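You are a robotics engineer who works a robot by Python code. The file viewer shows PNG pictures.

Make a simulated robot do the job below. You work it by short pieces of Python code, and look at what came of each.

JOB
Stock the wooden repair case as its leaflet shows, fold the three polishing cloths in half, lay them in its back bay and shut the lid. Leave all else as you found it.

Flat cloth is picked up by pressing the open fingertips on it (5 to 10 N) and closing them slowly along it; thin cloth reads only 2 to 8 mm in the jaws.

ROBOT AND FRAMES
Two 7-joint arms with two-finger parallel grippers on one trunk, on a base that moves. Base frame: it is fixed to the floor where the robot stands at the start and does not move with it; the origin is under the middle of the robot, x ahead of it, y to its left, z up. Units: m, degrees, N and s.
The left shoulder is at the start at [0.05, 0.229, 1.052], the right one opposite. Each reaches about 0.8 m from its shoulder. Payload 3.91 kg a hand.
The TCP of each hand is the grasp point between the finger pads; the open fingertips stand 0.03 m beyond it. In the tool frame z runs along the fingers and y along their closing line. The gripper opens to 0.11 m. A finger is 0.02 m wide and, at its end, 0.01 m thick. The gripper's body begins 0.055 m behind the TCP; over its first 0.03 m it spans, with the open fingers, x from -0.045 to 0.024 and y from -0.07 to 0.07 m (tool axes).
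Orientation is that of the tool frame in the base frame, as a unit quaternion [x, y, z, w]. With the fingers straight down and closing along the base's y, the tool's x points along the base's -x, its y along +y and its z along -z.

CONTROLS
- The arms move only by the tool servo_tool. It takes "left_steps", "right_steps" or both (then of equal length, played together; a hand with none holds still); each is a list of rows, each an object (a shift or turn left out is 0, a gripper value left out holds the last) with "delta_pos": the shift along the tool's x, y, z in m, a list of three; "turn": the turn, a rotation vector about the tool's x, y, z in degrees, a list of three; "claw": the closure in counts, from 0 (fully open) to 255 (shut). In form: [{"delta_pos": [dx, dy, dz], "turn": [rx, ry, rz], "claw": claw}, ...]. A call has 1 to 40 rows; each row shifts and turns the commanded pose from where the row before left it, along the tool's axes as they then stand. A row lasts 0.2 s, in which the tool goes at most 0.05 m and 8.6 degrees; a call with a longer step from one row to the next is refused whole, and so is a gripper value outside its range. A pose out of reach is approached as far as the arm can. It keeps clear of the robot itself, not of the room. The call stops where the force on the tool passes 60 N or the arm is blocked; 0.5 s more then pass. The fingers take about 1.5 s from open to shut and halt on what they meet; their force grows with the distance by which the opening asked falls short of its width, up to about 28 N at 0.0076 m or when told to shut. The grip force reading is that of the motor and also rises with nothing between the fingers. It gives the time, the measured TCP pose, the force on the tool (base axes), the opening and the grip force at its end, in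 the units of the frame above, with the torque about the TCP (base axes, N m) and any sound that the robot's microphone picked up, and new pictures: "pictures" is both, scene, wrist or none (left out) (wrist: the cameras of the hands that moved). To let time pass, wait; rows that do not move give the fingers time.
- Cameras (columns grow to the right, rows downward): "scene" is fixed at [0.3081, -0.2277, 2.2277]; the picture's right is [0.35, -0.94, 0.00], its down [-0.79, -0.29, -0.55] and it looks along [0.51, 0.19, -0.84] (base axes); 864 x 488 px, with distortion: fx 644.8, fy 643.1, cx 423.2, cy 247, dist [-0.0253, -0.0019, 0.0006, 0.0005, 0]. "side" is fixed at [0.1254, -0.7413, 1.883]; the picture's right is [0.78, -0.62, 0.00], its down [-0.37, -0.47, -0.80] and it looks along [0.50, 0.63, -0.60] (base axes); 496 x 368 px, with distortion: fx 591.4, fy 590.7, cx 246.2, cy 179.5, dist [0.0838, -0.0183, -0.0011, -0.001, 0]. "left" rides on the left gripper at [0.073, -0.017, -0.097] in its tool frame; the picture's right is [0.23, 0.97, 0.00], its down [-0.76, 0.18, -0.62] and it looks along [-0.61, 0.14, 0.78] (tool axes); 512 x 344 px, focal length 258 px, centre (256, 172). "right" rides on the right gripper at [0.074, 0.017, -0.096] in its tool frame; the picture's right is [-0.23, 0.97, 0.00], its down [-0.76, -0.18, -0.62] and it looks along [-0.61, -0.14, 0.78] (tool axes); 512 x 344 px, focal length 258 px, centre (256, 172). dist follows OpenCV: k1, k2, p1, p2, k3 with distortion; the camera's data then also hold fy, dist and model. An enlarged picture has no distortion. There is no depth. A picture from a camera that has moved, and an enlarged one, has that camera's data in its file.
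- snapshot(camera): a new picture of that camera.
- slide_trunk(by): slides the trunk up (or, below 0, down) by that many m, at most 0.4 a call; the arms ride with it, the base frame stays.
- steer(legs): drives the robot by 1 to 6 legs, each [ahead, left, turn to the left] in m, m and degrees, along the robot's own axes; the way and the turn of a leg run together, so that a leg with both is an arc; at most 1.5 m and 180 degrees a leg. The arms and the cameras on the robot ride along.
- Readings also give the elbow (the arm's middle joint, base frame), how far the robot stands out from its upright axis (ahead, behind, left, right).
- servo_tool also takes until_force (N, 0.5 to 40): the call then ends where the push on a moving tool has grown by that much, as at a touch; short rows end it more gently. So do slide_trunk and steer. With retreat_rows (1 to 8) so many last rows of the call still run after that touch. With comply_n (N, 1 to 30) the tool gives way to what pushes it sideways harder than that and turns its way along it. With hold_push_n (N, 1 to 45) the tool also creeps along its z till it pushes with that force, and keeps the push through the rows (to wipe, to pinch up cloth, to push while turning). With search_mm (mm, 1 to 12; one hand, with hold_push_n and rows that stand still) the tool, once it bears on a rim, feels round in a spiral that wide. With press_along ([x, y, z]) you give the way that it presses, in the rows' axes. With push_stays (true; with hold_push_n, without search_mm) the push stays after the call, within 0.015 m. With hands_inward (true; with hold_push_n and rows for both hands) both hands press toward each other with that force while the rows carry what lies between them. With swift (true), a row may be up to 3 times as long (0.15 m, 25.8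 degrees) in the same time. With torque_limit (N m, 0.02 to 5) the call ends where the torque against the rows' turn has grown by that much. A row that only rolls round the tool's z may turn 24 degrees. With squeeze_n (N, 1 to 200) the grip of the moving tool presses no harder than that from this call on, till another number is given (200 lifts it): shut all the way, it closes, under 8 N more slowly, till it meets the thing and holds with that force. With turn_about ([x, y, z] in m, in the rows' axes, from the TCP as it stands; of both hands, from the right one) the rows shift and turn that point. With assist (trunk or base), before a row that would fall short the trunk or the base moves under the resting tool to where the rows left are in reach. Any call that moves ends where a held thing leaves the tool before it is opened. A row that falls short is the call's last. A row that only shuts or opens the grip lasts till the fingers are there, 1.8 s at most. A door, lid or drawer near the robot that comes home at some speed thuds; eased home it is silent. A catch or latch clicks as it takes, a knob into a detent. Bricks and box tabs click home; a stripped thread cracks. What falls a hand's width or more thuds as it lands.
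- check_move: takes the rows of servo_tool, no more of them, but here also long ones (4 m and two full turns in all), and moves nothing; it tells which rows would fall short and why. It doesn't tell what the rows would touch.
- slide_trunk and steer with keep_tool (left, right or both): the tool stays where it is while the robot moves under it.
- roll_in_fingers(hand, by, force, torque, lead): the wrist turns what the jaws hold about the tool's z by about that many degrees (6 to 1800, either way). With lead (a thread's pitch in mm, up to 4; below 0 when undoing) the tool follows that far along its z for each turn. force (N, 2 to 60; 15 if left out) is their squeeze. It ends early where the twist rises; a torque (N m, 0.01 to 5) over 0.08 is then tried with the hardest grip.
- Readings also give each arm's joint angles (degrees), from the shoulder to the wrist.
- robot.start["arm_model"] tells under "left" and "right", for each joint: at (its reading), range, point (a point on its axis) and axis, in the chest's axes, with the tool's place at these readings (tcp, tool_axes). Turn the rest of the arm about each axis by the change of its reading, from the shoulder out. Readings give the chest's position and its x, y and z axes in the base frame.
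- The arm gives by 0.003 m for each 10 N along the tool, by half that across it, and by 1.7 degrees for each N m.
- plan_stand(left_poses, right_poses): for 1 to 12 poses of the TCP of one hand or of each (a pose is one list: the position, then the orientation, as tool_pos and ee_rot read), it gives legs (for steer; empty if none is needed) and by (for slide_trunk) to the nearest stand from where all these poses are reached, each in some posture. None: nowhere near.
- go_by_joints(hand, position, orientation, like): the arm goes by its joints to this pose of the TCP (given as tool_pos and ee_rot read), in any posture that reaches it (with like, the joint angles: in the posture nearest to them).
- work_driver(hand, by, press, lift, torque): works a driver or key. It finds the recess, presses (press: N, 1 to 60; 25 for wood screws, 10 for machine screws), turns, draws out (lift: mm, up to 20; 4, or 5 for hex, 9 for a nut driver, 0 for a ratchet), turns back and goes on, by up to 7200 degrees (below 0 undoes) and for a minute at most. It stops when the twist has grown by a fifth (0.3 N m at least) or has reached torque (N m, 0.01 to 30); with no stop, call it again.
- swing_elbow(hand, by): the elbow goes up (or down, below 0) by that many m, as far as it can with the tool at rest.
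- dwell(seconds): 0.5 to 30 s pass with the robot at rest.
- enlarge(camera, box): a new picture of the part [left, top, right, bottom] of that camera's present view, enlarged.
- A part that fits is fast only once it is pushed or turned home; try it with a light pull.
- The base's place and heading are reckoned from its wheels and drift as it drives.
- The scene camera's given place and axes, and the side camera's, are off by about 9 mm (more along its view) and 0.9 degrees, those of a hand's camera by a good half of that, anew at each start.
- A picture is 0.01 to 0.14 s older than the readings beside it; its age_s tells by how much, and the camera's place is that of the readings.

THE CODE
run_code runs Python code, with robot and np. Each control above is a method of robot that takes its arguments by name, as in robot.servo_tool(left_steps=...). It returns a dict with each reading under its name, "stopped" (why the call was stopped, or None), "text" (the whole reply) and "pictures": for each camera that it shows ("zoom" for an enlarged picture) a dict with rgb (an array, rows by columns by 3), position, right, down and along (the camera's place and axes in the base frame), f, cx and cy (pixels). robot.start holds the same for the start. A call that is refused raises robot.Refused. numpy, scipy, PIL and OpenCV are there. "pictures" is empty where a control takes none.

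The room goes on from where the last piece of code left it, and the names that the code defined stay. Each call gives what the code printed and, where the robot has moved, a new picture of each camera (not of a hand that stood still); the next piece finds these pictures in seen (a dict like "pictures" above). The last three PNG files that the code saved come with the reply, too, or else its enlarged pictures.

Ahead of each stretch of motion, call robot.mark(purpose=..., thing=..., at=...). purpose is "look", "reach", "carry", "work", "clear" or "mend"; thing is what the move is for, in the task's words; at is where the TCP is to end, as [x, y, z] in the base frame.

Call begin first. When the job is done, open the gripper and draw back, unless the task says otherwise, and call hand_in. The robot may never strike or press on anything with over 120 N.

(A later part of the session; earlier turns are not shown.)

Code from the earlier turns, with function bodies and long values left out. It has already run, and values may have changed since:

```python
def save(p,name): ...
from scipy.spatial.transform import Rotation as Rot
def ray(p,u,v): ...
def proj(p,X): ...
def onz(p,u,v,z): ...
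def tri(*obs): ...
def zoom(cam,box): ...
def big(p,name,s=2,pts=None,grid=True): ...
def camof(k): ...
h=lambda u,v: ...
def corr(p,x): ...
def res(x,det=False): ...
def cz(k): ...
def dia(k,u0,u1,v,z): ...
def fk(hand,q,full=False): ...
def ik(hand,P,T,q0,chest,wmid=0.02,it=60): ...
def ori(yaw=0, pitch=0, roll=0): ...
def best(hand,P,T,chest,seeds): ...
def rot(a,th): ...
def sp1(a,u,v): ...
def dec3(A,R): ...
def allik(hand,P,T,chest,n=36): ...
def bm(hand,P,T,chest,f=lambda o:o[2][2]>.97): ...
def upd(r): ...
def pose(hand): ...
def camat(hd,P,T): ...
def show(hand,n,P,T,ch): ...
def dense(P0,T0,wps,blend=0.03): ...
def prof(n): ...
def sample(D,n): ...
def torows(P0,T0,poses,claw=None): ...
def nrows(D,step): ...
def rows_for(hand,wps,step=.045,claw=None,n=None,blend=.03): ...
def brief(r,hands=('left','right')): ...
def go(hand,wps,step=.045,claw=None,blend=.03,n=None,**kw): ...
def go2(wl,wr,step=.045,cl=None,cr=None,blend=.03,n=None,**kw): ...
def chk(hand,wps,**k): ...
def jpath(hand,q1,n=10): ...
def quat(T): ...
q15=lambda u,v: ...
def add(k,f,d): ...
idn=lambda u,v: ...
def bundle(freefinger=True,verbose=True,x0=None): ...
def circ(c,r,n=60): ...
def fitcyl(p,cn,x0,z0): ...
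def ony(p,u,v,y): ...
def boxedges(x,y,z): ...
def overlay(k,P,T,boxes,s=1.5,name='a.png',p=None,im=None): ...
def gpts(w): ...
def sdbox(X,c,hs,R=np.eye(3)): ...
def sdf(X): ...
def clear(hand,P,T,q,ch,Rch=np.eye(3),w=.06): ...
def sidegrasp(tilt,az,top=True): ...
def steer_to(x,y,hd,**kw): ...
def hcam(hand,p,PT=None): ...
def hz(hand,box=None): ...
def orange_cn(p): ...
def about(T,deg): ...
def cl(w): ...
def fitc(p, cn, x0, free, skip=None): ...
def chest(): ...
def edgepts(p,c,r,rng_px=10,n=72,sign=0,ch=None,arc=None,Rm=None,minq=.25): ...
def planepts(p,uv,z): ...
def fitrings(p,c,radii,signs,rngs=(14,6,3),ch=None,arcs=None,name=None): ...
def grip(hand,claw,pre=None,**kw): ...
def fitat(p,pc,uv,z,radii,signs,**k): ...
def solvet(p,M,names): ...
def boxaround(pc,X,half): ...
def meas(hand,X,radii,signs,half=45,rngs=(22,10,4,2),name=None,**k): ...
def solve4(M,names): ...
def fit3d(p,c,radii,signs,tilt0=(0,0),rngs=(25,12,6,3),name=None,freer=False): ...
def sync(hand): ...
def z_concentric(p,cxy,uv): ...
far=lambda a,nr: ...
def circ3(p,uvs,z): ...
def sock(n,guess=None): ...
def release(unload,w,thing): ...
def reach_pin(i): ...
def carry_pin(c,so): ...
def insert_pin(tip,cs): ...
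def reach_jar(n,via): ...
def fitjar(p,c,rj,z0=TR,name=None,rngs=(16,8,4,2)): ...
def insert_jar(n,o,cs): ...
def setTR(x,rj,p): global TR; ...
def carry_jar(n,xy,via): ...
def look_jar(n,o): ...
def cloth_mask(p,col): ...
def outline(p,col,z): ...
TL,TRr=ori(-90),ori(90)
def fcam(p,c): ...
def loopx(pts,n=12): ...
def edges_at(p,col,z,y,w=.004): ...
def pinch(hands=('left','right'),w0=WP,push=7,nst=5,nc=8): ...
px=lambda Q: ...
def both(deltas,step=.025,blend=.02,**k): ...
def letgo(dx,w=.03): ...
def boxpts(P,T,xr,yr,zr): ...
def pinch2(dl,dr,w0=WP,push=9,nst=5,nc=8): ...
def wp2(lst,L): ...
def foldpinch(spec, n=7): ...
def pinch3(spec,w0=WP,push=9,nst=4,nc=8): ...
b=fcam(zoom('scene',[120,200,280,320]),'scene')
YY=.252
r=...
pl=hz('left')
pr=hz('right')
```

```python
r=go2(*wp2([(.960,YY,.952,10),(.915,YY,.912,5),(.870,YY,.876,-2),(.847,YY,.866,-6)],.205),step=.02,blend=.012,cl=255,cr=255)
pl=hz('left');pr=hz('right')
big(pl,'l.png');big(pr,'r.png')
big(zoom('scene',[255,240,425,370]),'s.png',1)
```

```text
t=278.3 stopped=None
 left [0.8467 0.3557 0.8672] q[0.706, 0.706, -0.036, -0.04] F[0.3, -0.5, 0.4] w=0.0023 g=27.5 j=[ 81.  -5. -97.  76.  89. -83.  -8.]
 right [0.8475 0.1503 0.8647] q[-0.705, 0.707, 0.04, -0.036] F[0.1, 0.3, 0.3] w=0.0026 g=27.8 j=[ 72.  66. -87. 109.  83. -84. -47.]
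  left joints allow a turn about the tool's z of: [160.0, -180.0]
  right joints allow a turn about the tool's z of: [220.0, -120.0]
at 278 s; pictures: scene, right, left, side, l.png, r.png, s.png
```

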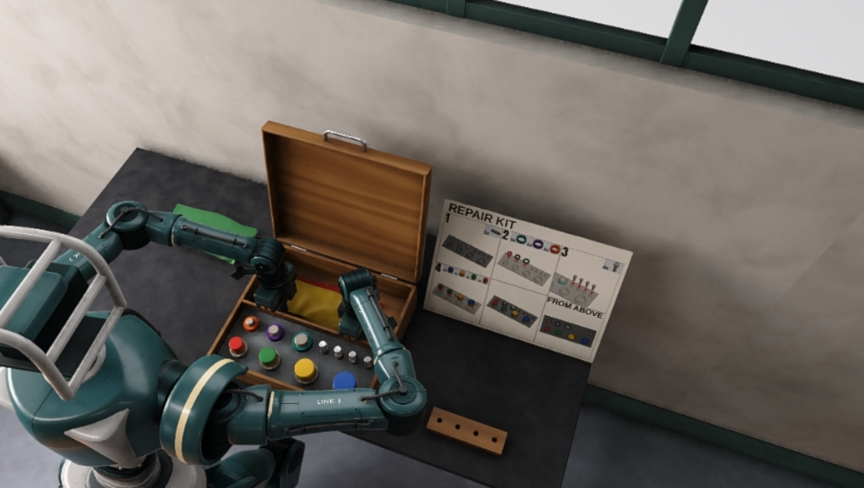

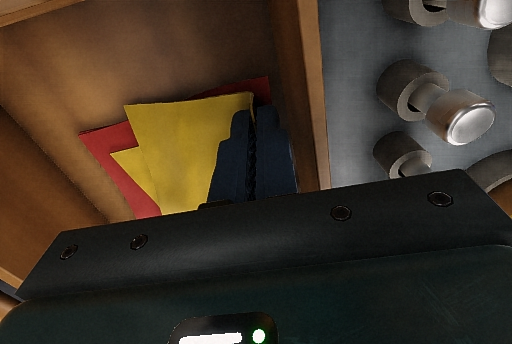

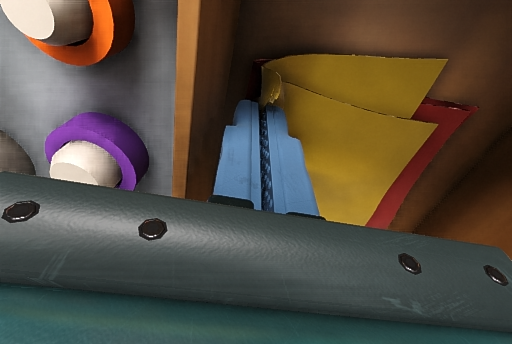

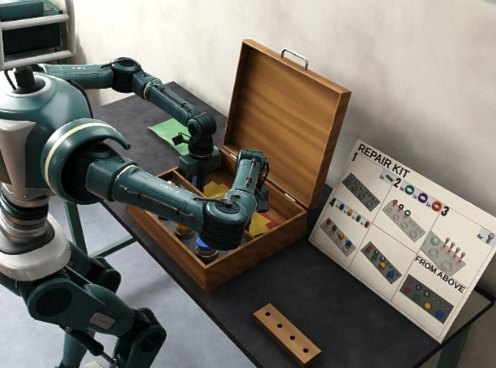

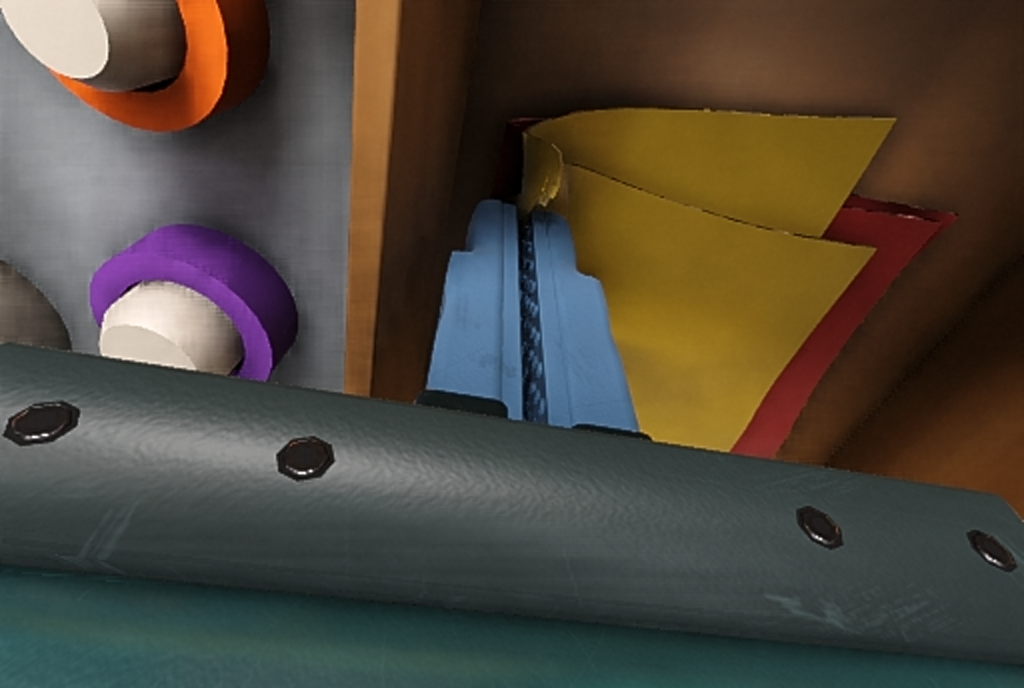

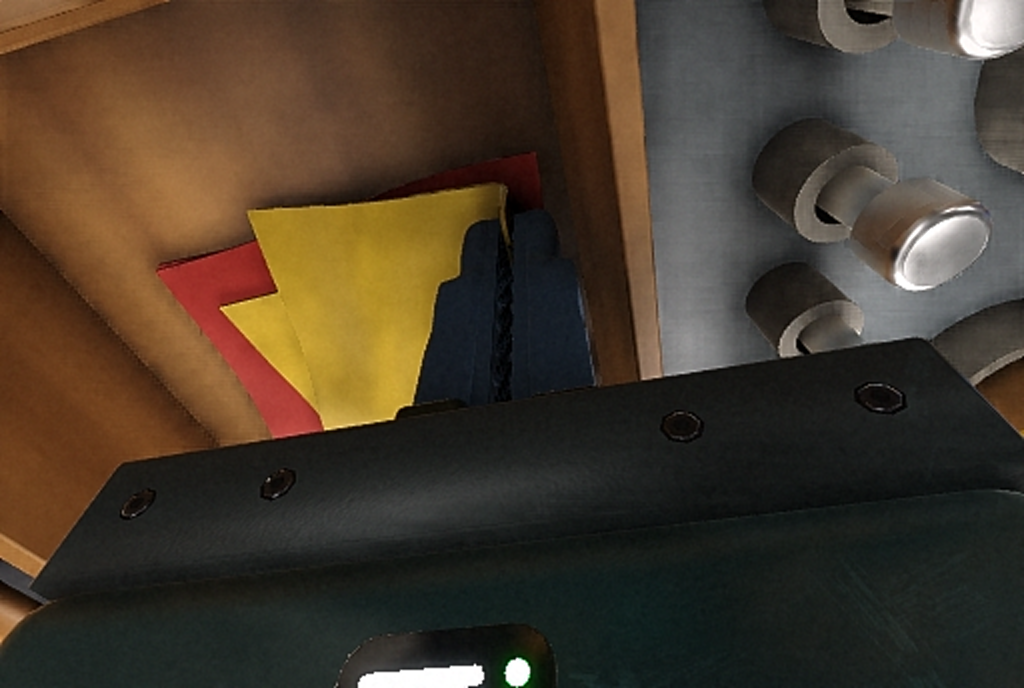

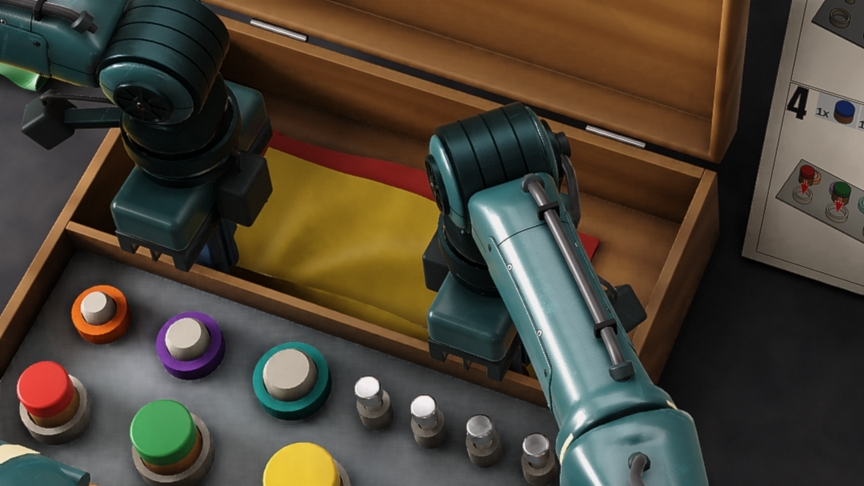

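```python
for nm,p,uv,z in(('L top',pl,(875,247),.816),('L bot',pl,(895,118),.812),('L red',pl,(958,214),.811),('R top',pr,(248,211),.816),('R bot',pr,(221,307),.814),('R red',pr,(157,270),.811),('R fold',pr,(503,184),.835),('L fold',pl,(525,133),.825),('Rredfold',pr,(537,152),.813),('Lredfold',pl,(507,122),.813)):
    print(nm,onz(p,*h(*uv),z).round(4))
big(hz('left',[230,30,490,205]),'a.png',2);big(hz('right',[60,60,310,228]),'b.png',2)
```

```text
L top [0.9431 0.3737 0.816 ]
L bot [0.9288 0.4049 0.812 ]
L red [0.9614 0.3869 0.811 ]
R top [0.9181 0.1263 0.816 ]
R bot [0.945 0.155 0.814]
R red [0.958  0.1382 0.811 ]
R fold [0.8427 0.1312 0.835 ]
L fold [0.8386 0.3814 0.825 ]
Rredfold [0.8308 0.1328 0.813 ]
Lredfold [0.833  0.3797 0.813 ]
at 278 s; pictures: a.png, b.png
```

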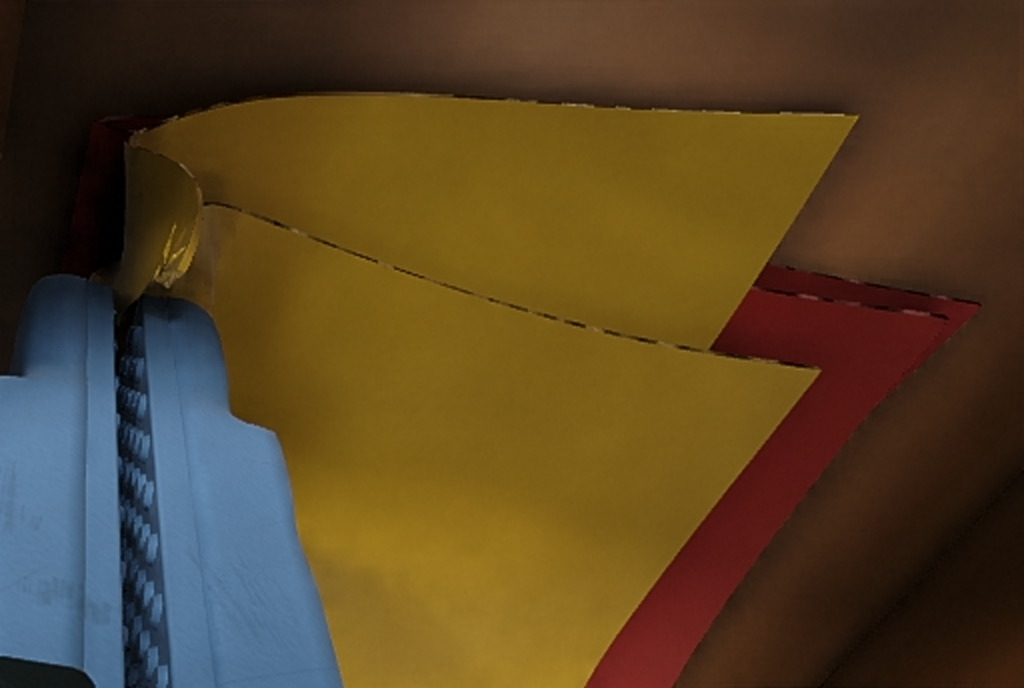

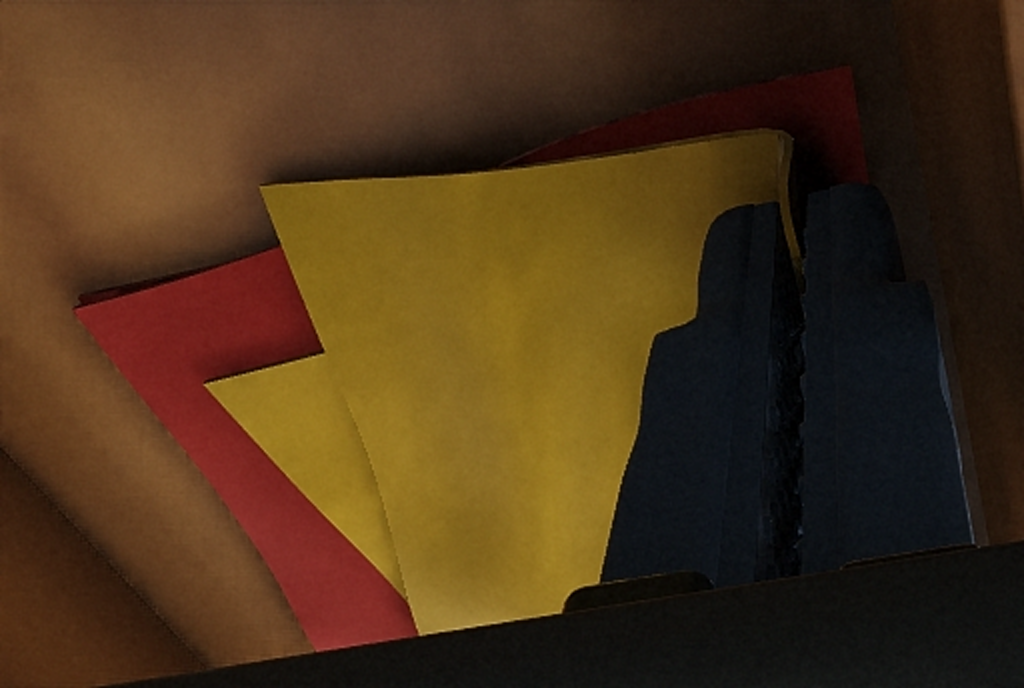

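```python
robot.mark(purpose='clear',thing='yellow polishing cloth',at=[.86,.15,.89])
r=letgo(.004,w=.016)
robot.mark(purpose='mend',thing='yellow polishing cloth',at=[.90,.145,.85])
r=go2([(np.array([.856,.355,.892]),TL),(np.array([.905,.355,.885]),TL)],[(np.array([.856,.150,.892]),TRr),(np.array([.895,.146,.885]),TRr)],step=.02,blend=.012)
pl=hz('left');pr=hz('right')
big(pl,'l.png');big(pr,'r.png')
big(zoom('scene',[255,240,425,370]),'s.png',1)
```

```text
t=279.1 stopped=None
 left [0.8509 0.3548 0.8699] q[0.706, 0.706, -0.036, -0.04] F[0.1, -0.5, 0.6] w=0.0162 g=0.1 j=[ 81.  -5. -97.  75.  89. -83.  -9.]
 right [0.8515 0.1507 0.8678] q[-0.706, 0.707, 0.04, -0.036] F[-0.1, -0.2, 0.4] w=0.0155 g=0.1 j=[ 72.  66. -86. 108.  83. -85. -47.]
  left joints allow a turn about the tool's z of: [160.0, -180.0]
  right joints allow a turn about the tool's z of: [220.0, -120.0]
t=280.7 stopped=None
 left [0.9054 0.3553 0.8851] q[0.708, 0.706, -0.003, -0.001] F[0.0, -0.2, 0.4] w=0.0162 g=0.0 j=[ 83.  -7. -96.  67.  86. -82. -15.]
 right [0.8952 0.1455 0.8853] q[0.708, -0.706, -0.001, 0.001] F[-0.2, 0.0, 0.4] w=0.0155 g=0.2 j=[ 74.  63. -84. 104.  81. -84. -50.]
  left joints allow a turn about the tool's z of: [150.0, -190.0]
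  right joints allow a turn about the tool's z of: [220.0, -120.0]
at 281 s; pictures: scene, right, left, side, l.png, r.png, s.png
```

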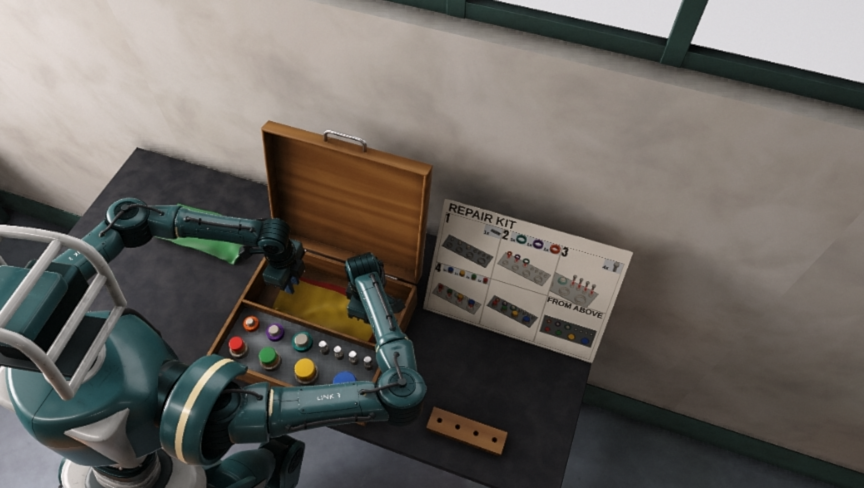

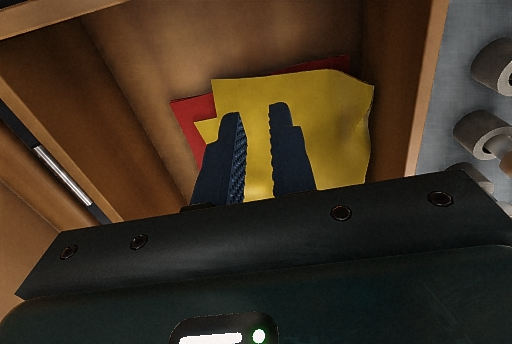

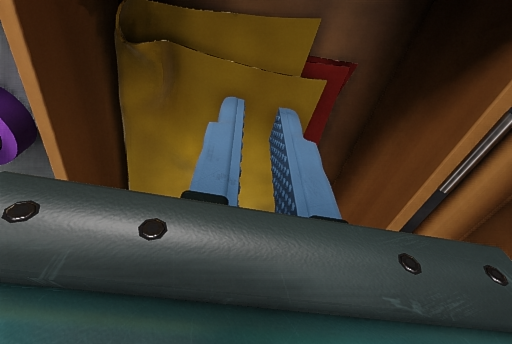

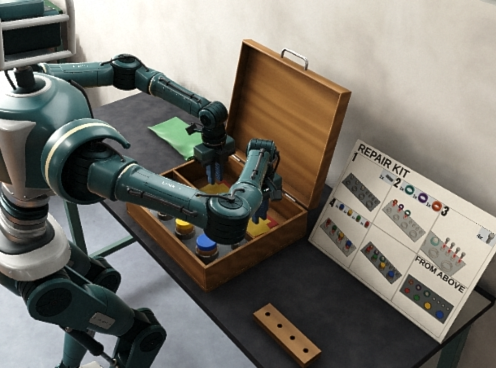

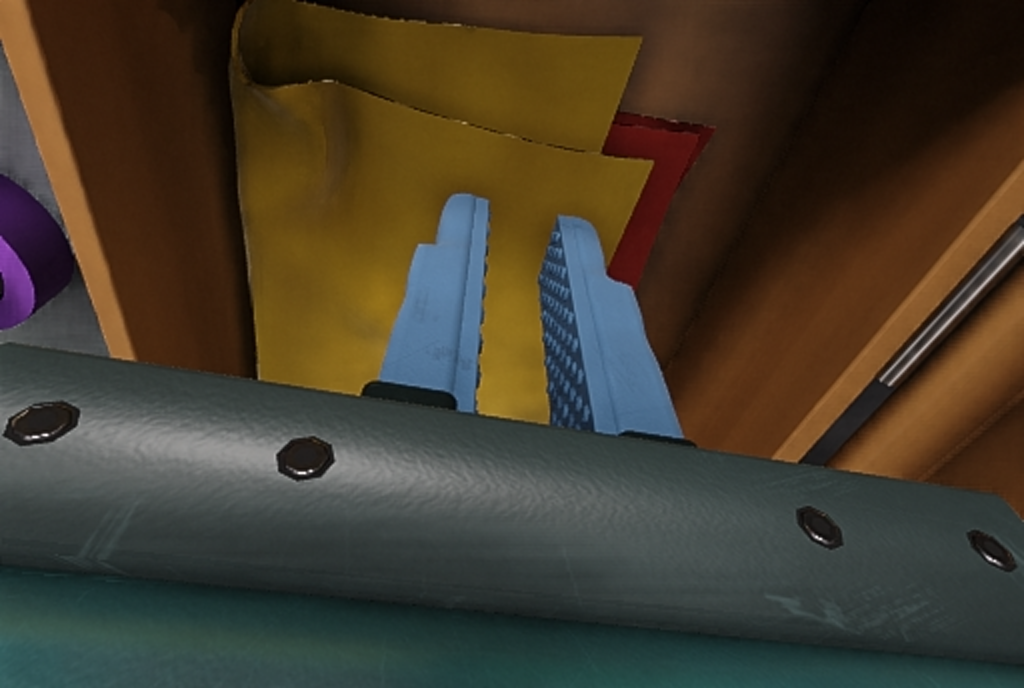

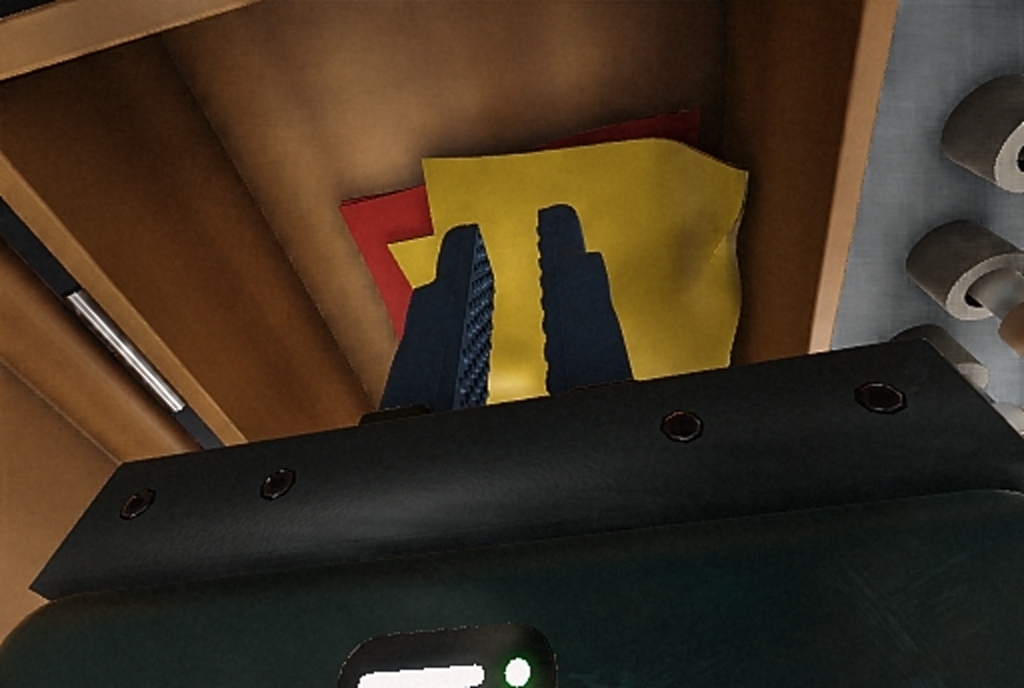

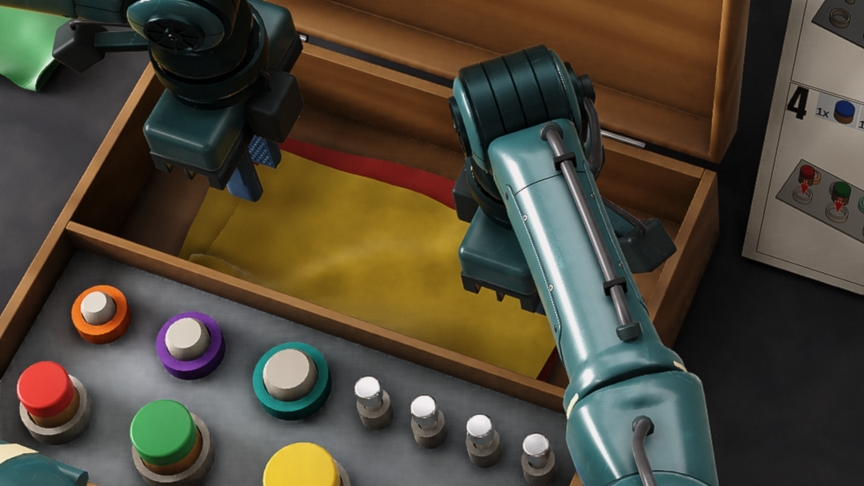

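```python
def corners(pl,pr,d):
    for nm,(p,uv,z) in d.items(): print(nm,onz(p,*h(*uv),z).round(4))
corners(pl,pr,{'L top':(pl,(654,160),.816),'L bot':(pl,(642,37),.812),'L red':(pl,(714,127),.811),'R top':(pr,(422,158),.816),'R bot':(pr,(387,244),.814),'R red':(pr,(340,206),.811)})
r=go2([(np.array([.914,.352,.853]),TL)],[(np.array([.894,.146,.852]),TRr)],step=.018)
def drag(dl,dr,yaw,n=5,push=4,nst=4):
    R={}
    for hd,d in(('left',dl),('right',dr)):
        if d is None: continue
        P,T=pose(hd)
        poses=[(P,T)]*nst+[(P+np.array([d[0],d[1],0])*(i+1)/n,Rot.from_euler('z',yaw*(i+1)/n,degrees=True).as_matrix()@T) for i in range(n)]
        R[hd+'_steps']=torows(P,T,poses)
    r=upd(robot.servo_tool(**R,hold_push_n=push));brief(r);return r
r=drag((-.003,.013),(.012,.013),4.5)
pl=hz('left');pr=hz('right')
big(pl,'l.png');big(pr,'r.png')
```

```text
L top [0.9448 0.3744 0.816 ]
L bot [0.9298 0.4044 0.812 ]
L red [0.9606 0.3866 0.811 ]
R top [0.9223 0.1263 0.816 ]
R bot [0.9462 0.1544 0.814 ]
R red [0.9583 0.1377 0.811 ]
t=281.7 stopped=None
 left [0.9136 0.3519 0.8533] q[0.708, 0.706, 0.0, 0.002] F[0.1, -0.6, 0.7] w=0.0162 g=0.0 j=[ 81.  -9. -99.  62.  85. -79. -18.]
 right [0.8938 0.1469 0.8519] q[0.708, -0.706, 0.005, -0.001] F[0.1, 0.0, 1.0] w=0.0155 g=0.0 j=[ 71.  63. -87. 103.  78. -79. -49.]
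  left joints allow a turn about the tool's z of: [150.0, -190.0]
  right joints allow a turn about the tool's z of: [220.0, -120.0]
t=283.9 stopped=None
 left [0.9103 0.3647 0.8493] q[0.68, 0.734, 0.005, 0.003] F[-0.2, -1.0, 3.1] w=0.0162 g=0.2 j=[  80.   -6. -100.   66.   84.  -78.  -12.]
 right [0.9053 0.1589 0.8471] q[0.736, -0.677, 0.002, -0.003] F[-0.5, -0.9, 3.1] w=0.0155 g=0.0 j=[ 71.  59. -87. 100.  78. -78. -53.]
  left joints allow a turn about the tool's z of: [160.0, -180.0]
  right joints allow a turn about the tool's z of: [230.0, -120.0]
at 284 s; pictures: scene, right, left, side, l.png, r.png
```

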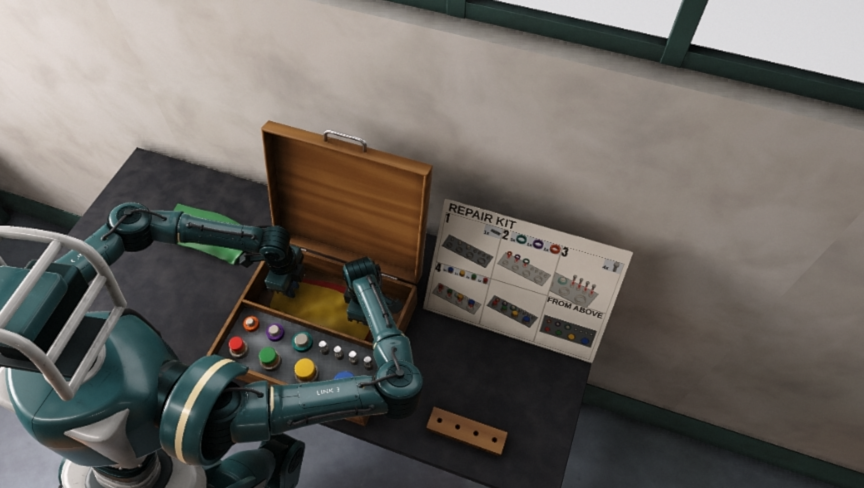

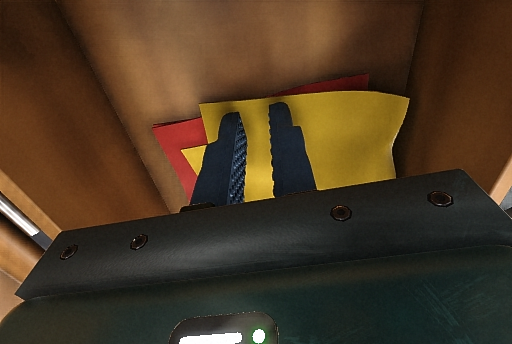

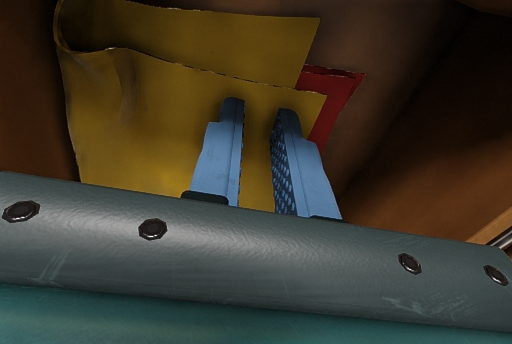

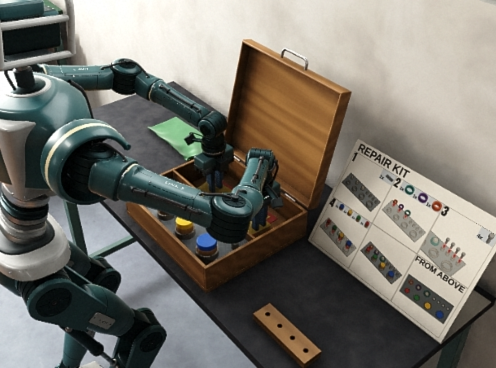

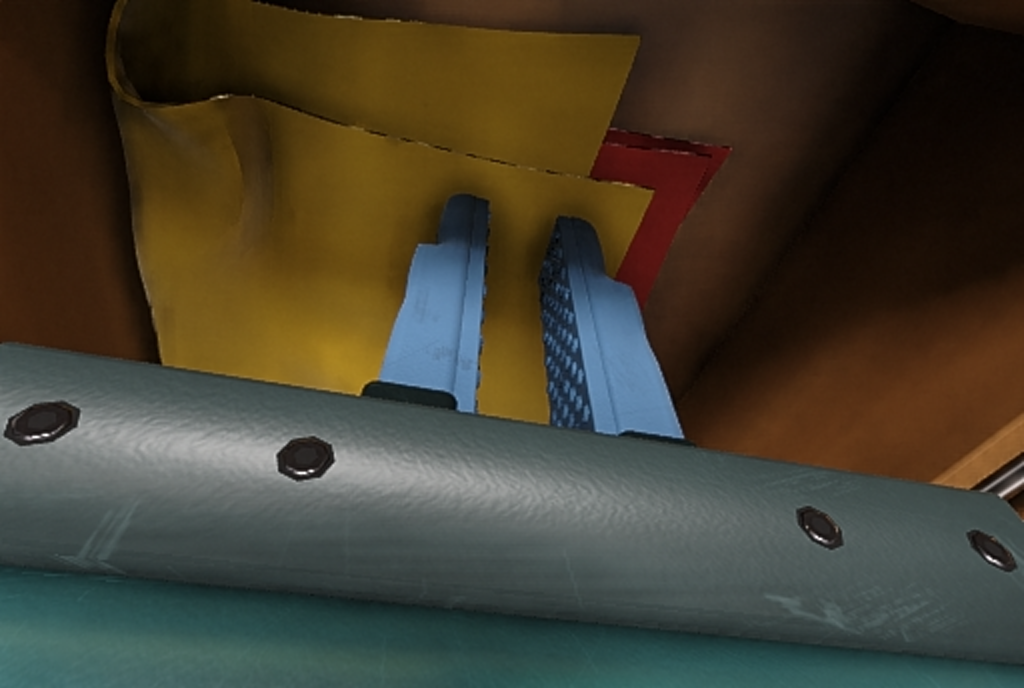

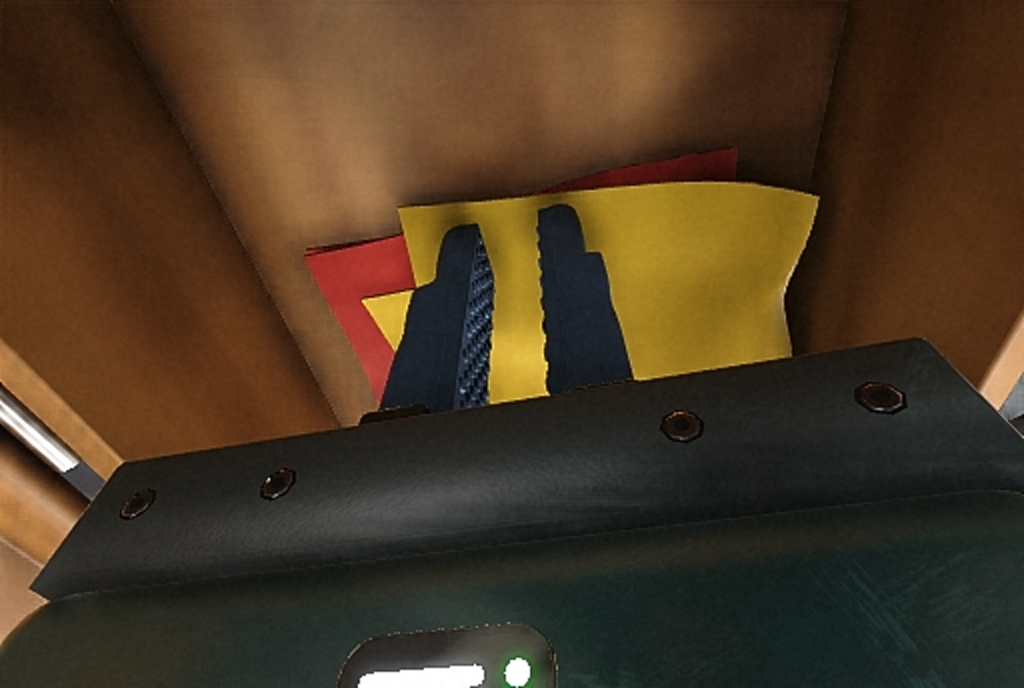

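```python
corners(pl,pr,{'L top':(pl,(655,191),.816),'L bot':(pl,(640,36),.812),'L red':(pl,(732,148),.811),'L red top':(pl,(716,157),.812),'R top':(pr,(398,208),.816),'R bot':(pr,(360,300),.814),'R red':(pr,(303,255),.811),'R redfold':(pr,(738,148),.813)})
```

```text
L top [0.9398 0.3887 0.816 ]
L bot [0.9222 0.4181 0.812 ]
L red [0.9551 0.4028 0.811 ]
L red top [0.952  0.3999 0.812 ]
R top [0.9355 0.1427 0.816 ]
R bot [0.9568 0.1718 0.814 ]
R red [0.9701 0.1555 0.811 ]
R redfold [0.8446 0.1401 0.813 ]
at 284 s; pictures: none, as the robot has not moved
```

```python
robot.mark(purpose='mend',thing='yellow polishing cloth',at=[.950,.171,.846])
r=drag((.014,-.012),(.000,-.012),-4.5,n=4,nst=1)
P,T=pose('right')
TP=ori(90,pitch=16)
r=go('right',[(P+[.003,0,.016],TRr),(np.array([.945,.170,.866]),TP)],step=.018,blend=.008,claw=255)
pl=hz('left');pr=hz('right')
big(pl,'l.png');big(pr,'r.png')
```

```text
t=285.4 stopped=None
 left [0.9244 0.3541 0.8493] q[0.705, 0.71, 0.004, 0.005] F[-0.7, 0.8, 3.2] w=0.0162 g=0.0 j=[ 80.  -9. -99.  60.  84. -78. -19.]
 right [0.9058 0.1481 0.8468] q[0.708, -0.706, 0.003, -0.003] F[-0.2, 1.4, 3.9] w=0.0155 g=0.1 j=[ 71.  60. -86.  99.  78. -78. -50.]
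  left joints allow a turn about the tool's z of: [150.0, -190.0]
  right joints allow a turn about the tool's z of: [220.0, -120.0]
t=287.5 stopped=None
 right [0.945  0.1689 0.8639] q[-0.699, 0.702, -0.097, 0.096] F[-0.1, 0.2, 0.5] w=0.0 g=21.8 j=[ 70.  60. -85. 104.  66. -70. -43.]
  right joints allow a turn about the tool's z of: [220.0, -130.0]
at 287 s; pictures: scene, right, left, side, l.png, r.png
```

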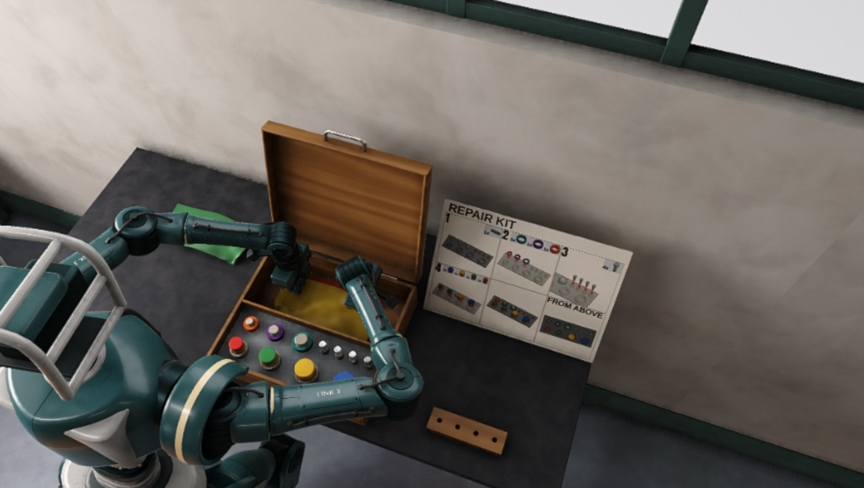

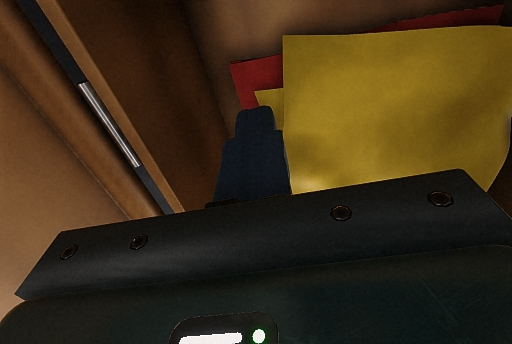

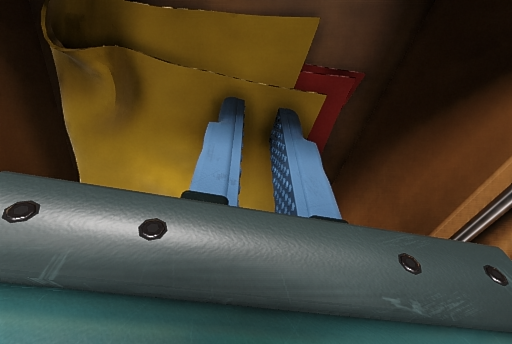

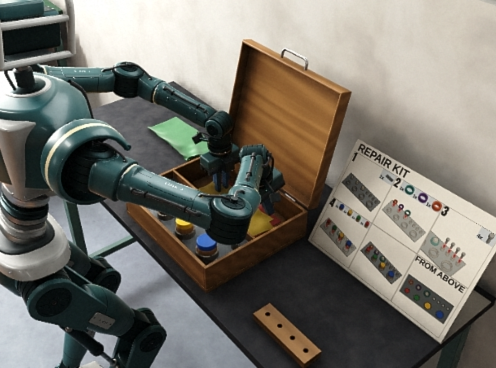

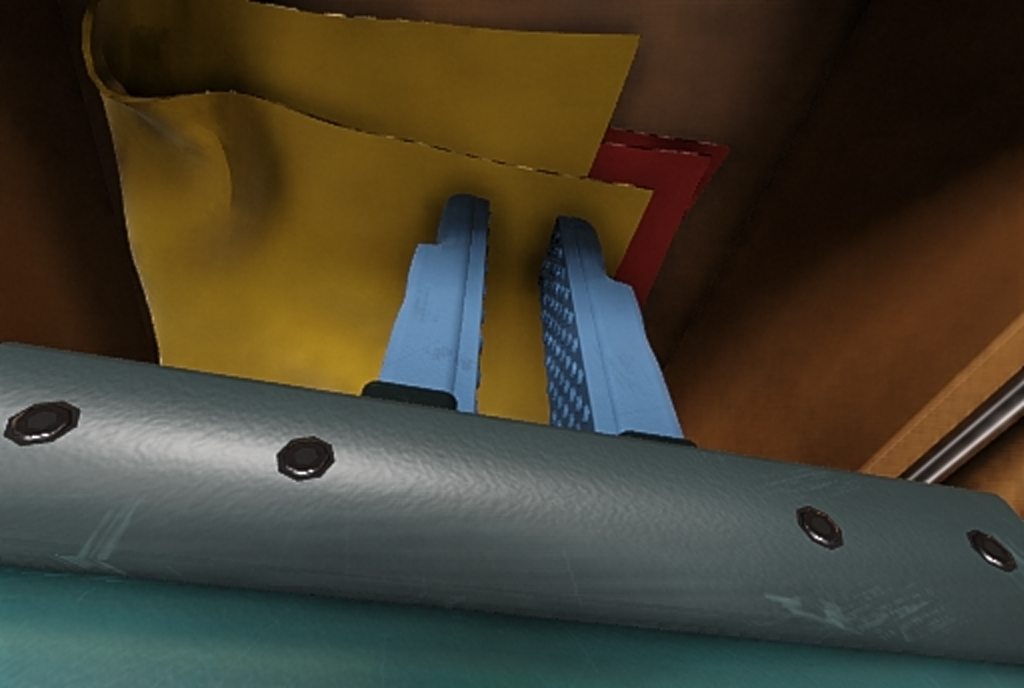

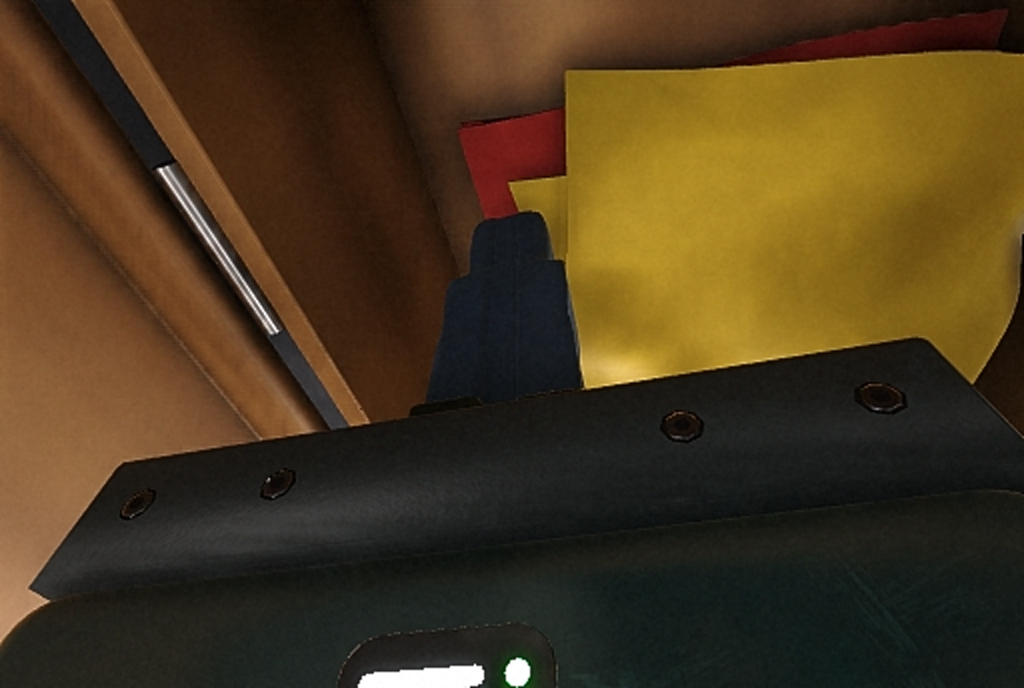

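```python
corners(pl,pr,{'L top':(pl,(655,191),.816),'L bot':(pl,(640,36),.812),'L red':(pl,(730,147),.811),'R top':(pr,(566,71),.816),'R bot':(pr,(508,181),.814),'R red':(pr,(460,128),.811),'R tophem':(pr,(567,255),.816)})
cb=onz(pr,*h(508,181),.814)
tipc=np.array([cb[0]-.011+.0105,cb[1]+.0115,.8185])
Pp=tipc-TP[:,2]*.03;print(Pp)
r=go('right',[(Pp-TP[:,2]*.005,TP)],step=.015)
r=upd(robot.servo_tool(right_steps=[{'delta_pos':[0,0,0]}]*5,hold_push_n=8,push_stays=True));brief(r)
pr=hz('right');big(pr,'r0.png')
```

```text
L top [0.9556 0.3758 0.816 ]
L bot [0.9401 0.4064 0.812 ]
L red [0.9713 0.3889 0.811 ]
R top [0.9353 0.1294 0.816 ]
R bot [0.9587 0.157  0.814 ]
R red [0.9708 0.1403 0.811 ]
R tophem [0.9441 0.1829 0.816 ]
[0.9499 0.1685 0.8473]
t=288.2 stopped=None
 right [0.9481 0.1684 0.8518] q[0.702, -0.698, 0.099, -0.101] F[-0.1, 0.2, 0.4] w=0.0 g=21.9 j=[ 69.  60. -85. 102.  65. -68. -43.]
  right joints allow a turn about the tool's z of: [220.0, -130.0]
t=289.6 stopped=None
 left [0.9241 0.354  0.8494] q[0.705, 0.709, 0.004, 0.006] F[0.6, 0.1, 2.7] w=0.0162 g=0.0 j=[ 80.  -9. -99.  60.  84. -78. -19.]
 right [0.9505 0.1684 0.8473] q[0.702, -0.698, 0.099, -0.101] F[-3.5, 0.3, 8.2] w=0.0 g=22.4 j=[ 68.  59. -85. 101.  64. -67. -44.]
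  right joints allow a turn about the tool's z of: [220.0, -130.0]
at 290 s; pictures: scene, right, side, r0.png
```

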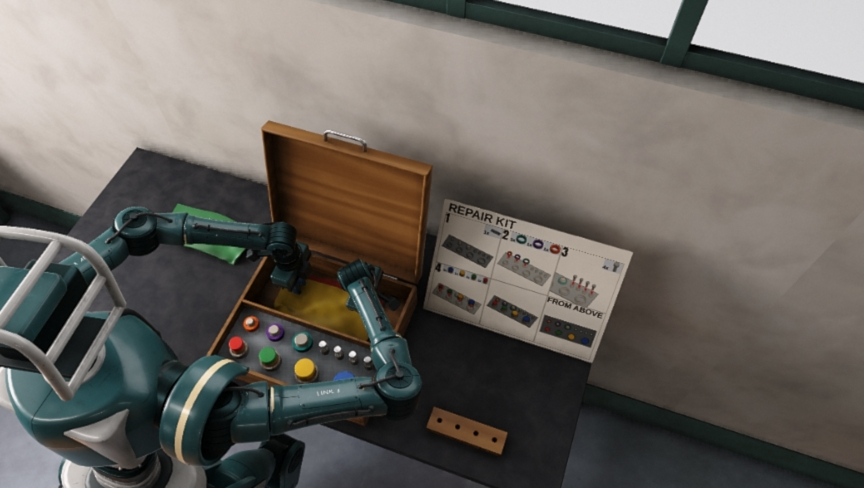

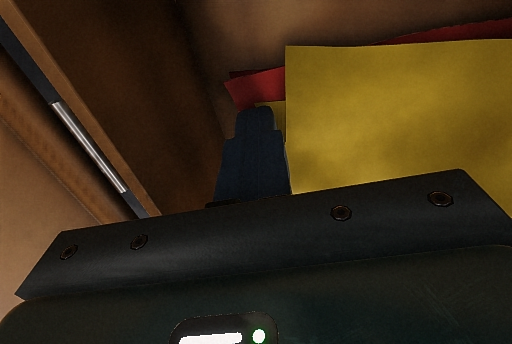

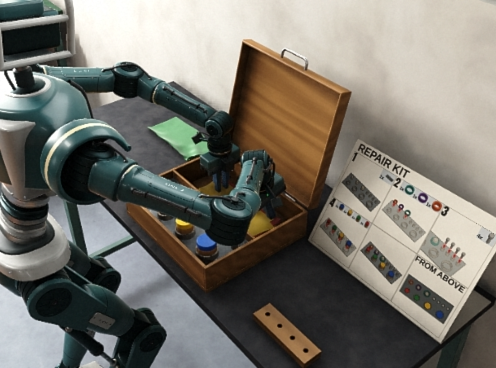

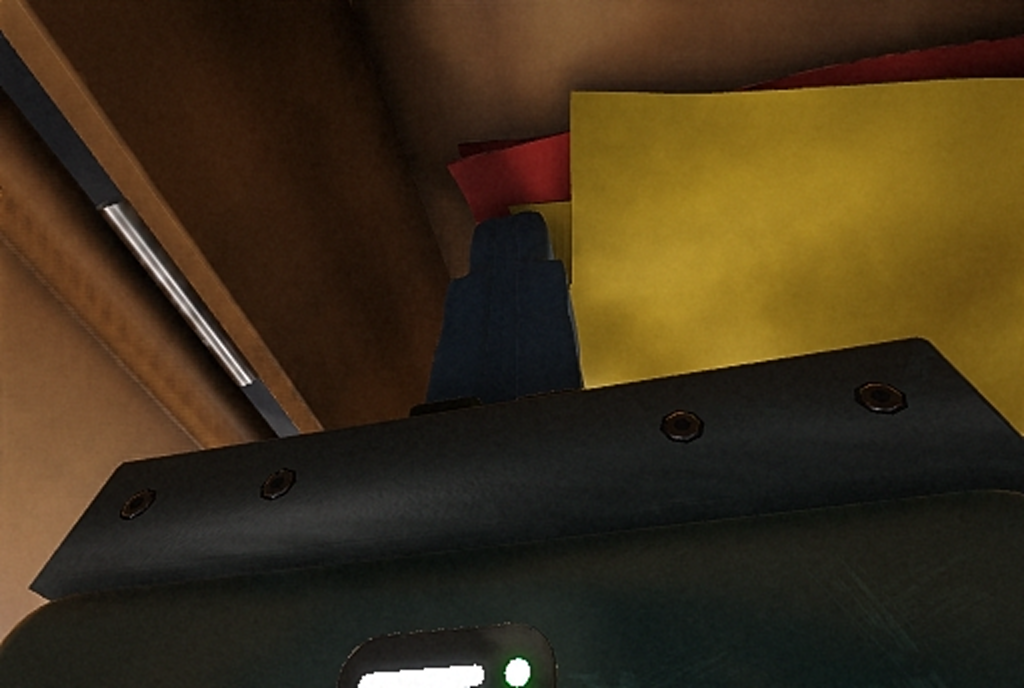

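```python
r=drag((-.002,.015),None,2,n=5,push=3.5,nst=1)
pl=hz('left');pr=hz('right')
big(pl,'l.png');big(pr,'r.png')
```

```text
t=291.1 stopped=None
 left [0.9218 0.3671 0.8496] q[0.695, 0.719, 0.002, 0.004] F[1.1, -2.7, 4.5] w=0.0162 g=0.0 j=[ 80.  -6. -99.  63.  84. -79. -17.]
 right [0.951  0.1686 0.8473] q[0.702, -0.698, 0.1, -0.102] F[-0.9, -0.4, 7.4] w=0.0 g=22.1 j=[ 68.  59. -85. 101.  64. -67. -44.]
  left joints allow a turn about the tool's z of: [150.0, -190.0]
at 291 s; pictures: scene, left, side, l.png, r.png
```

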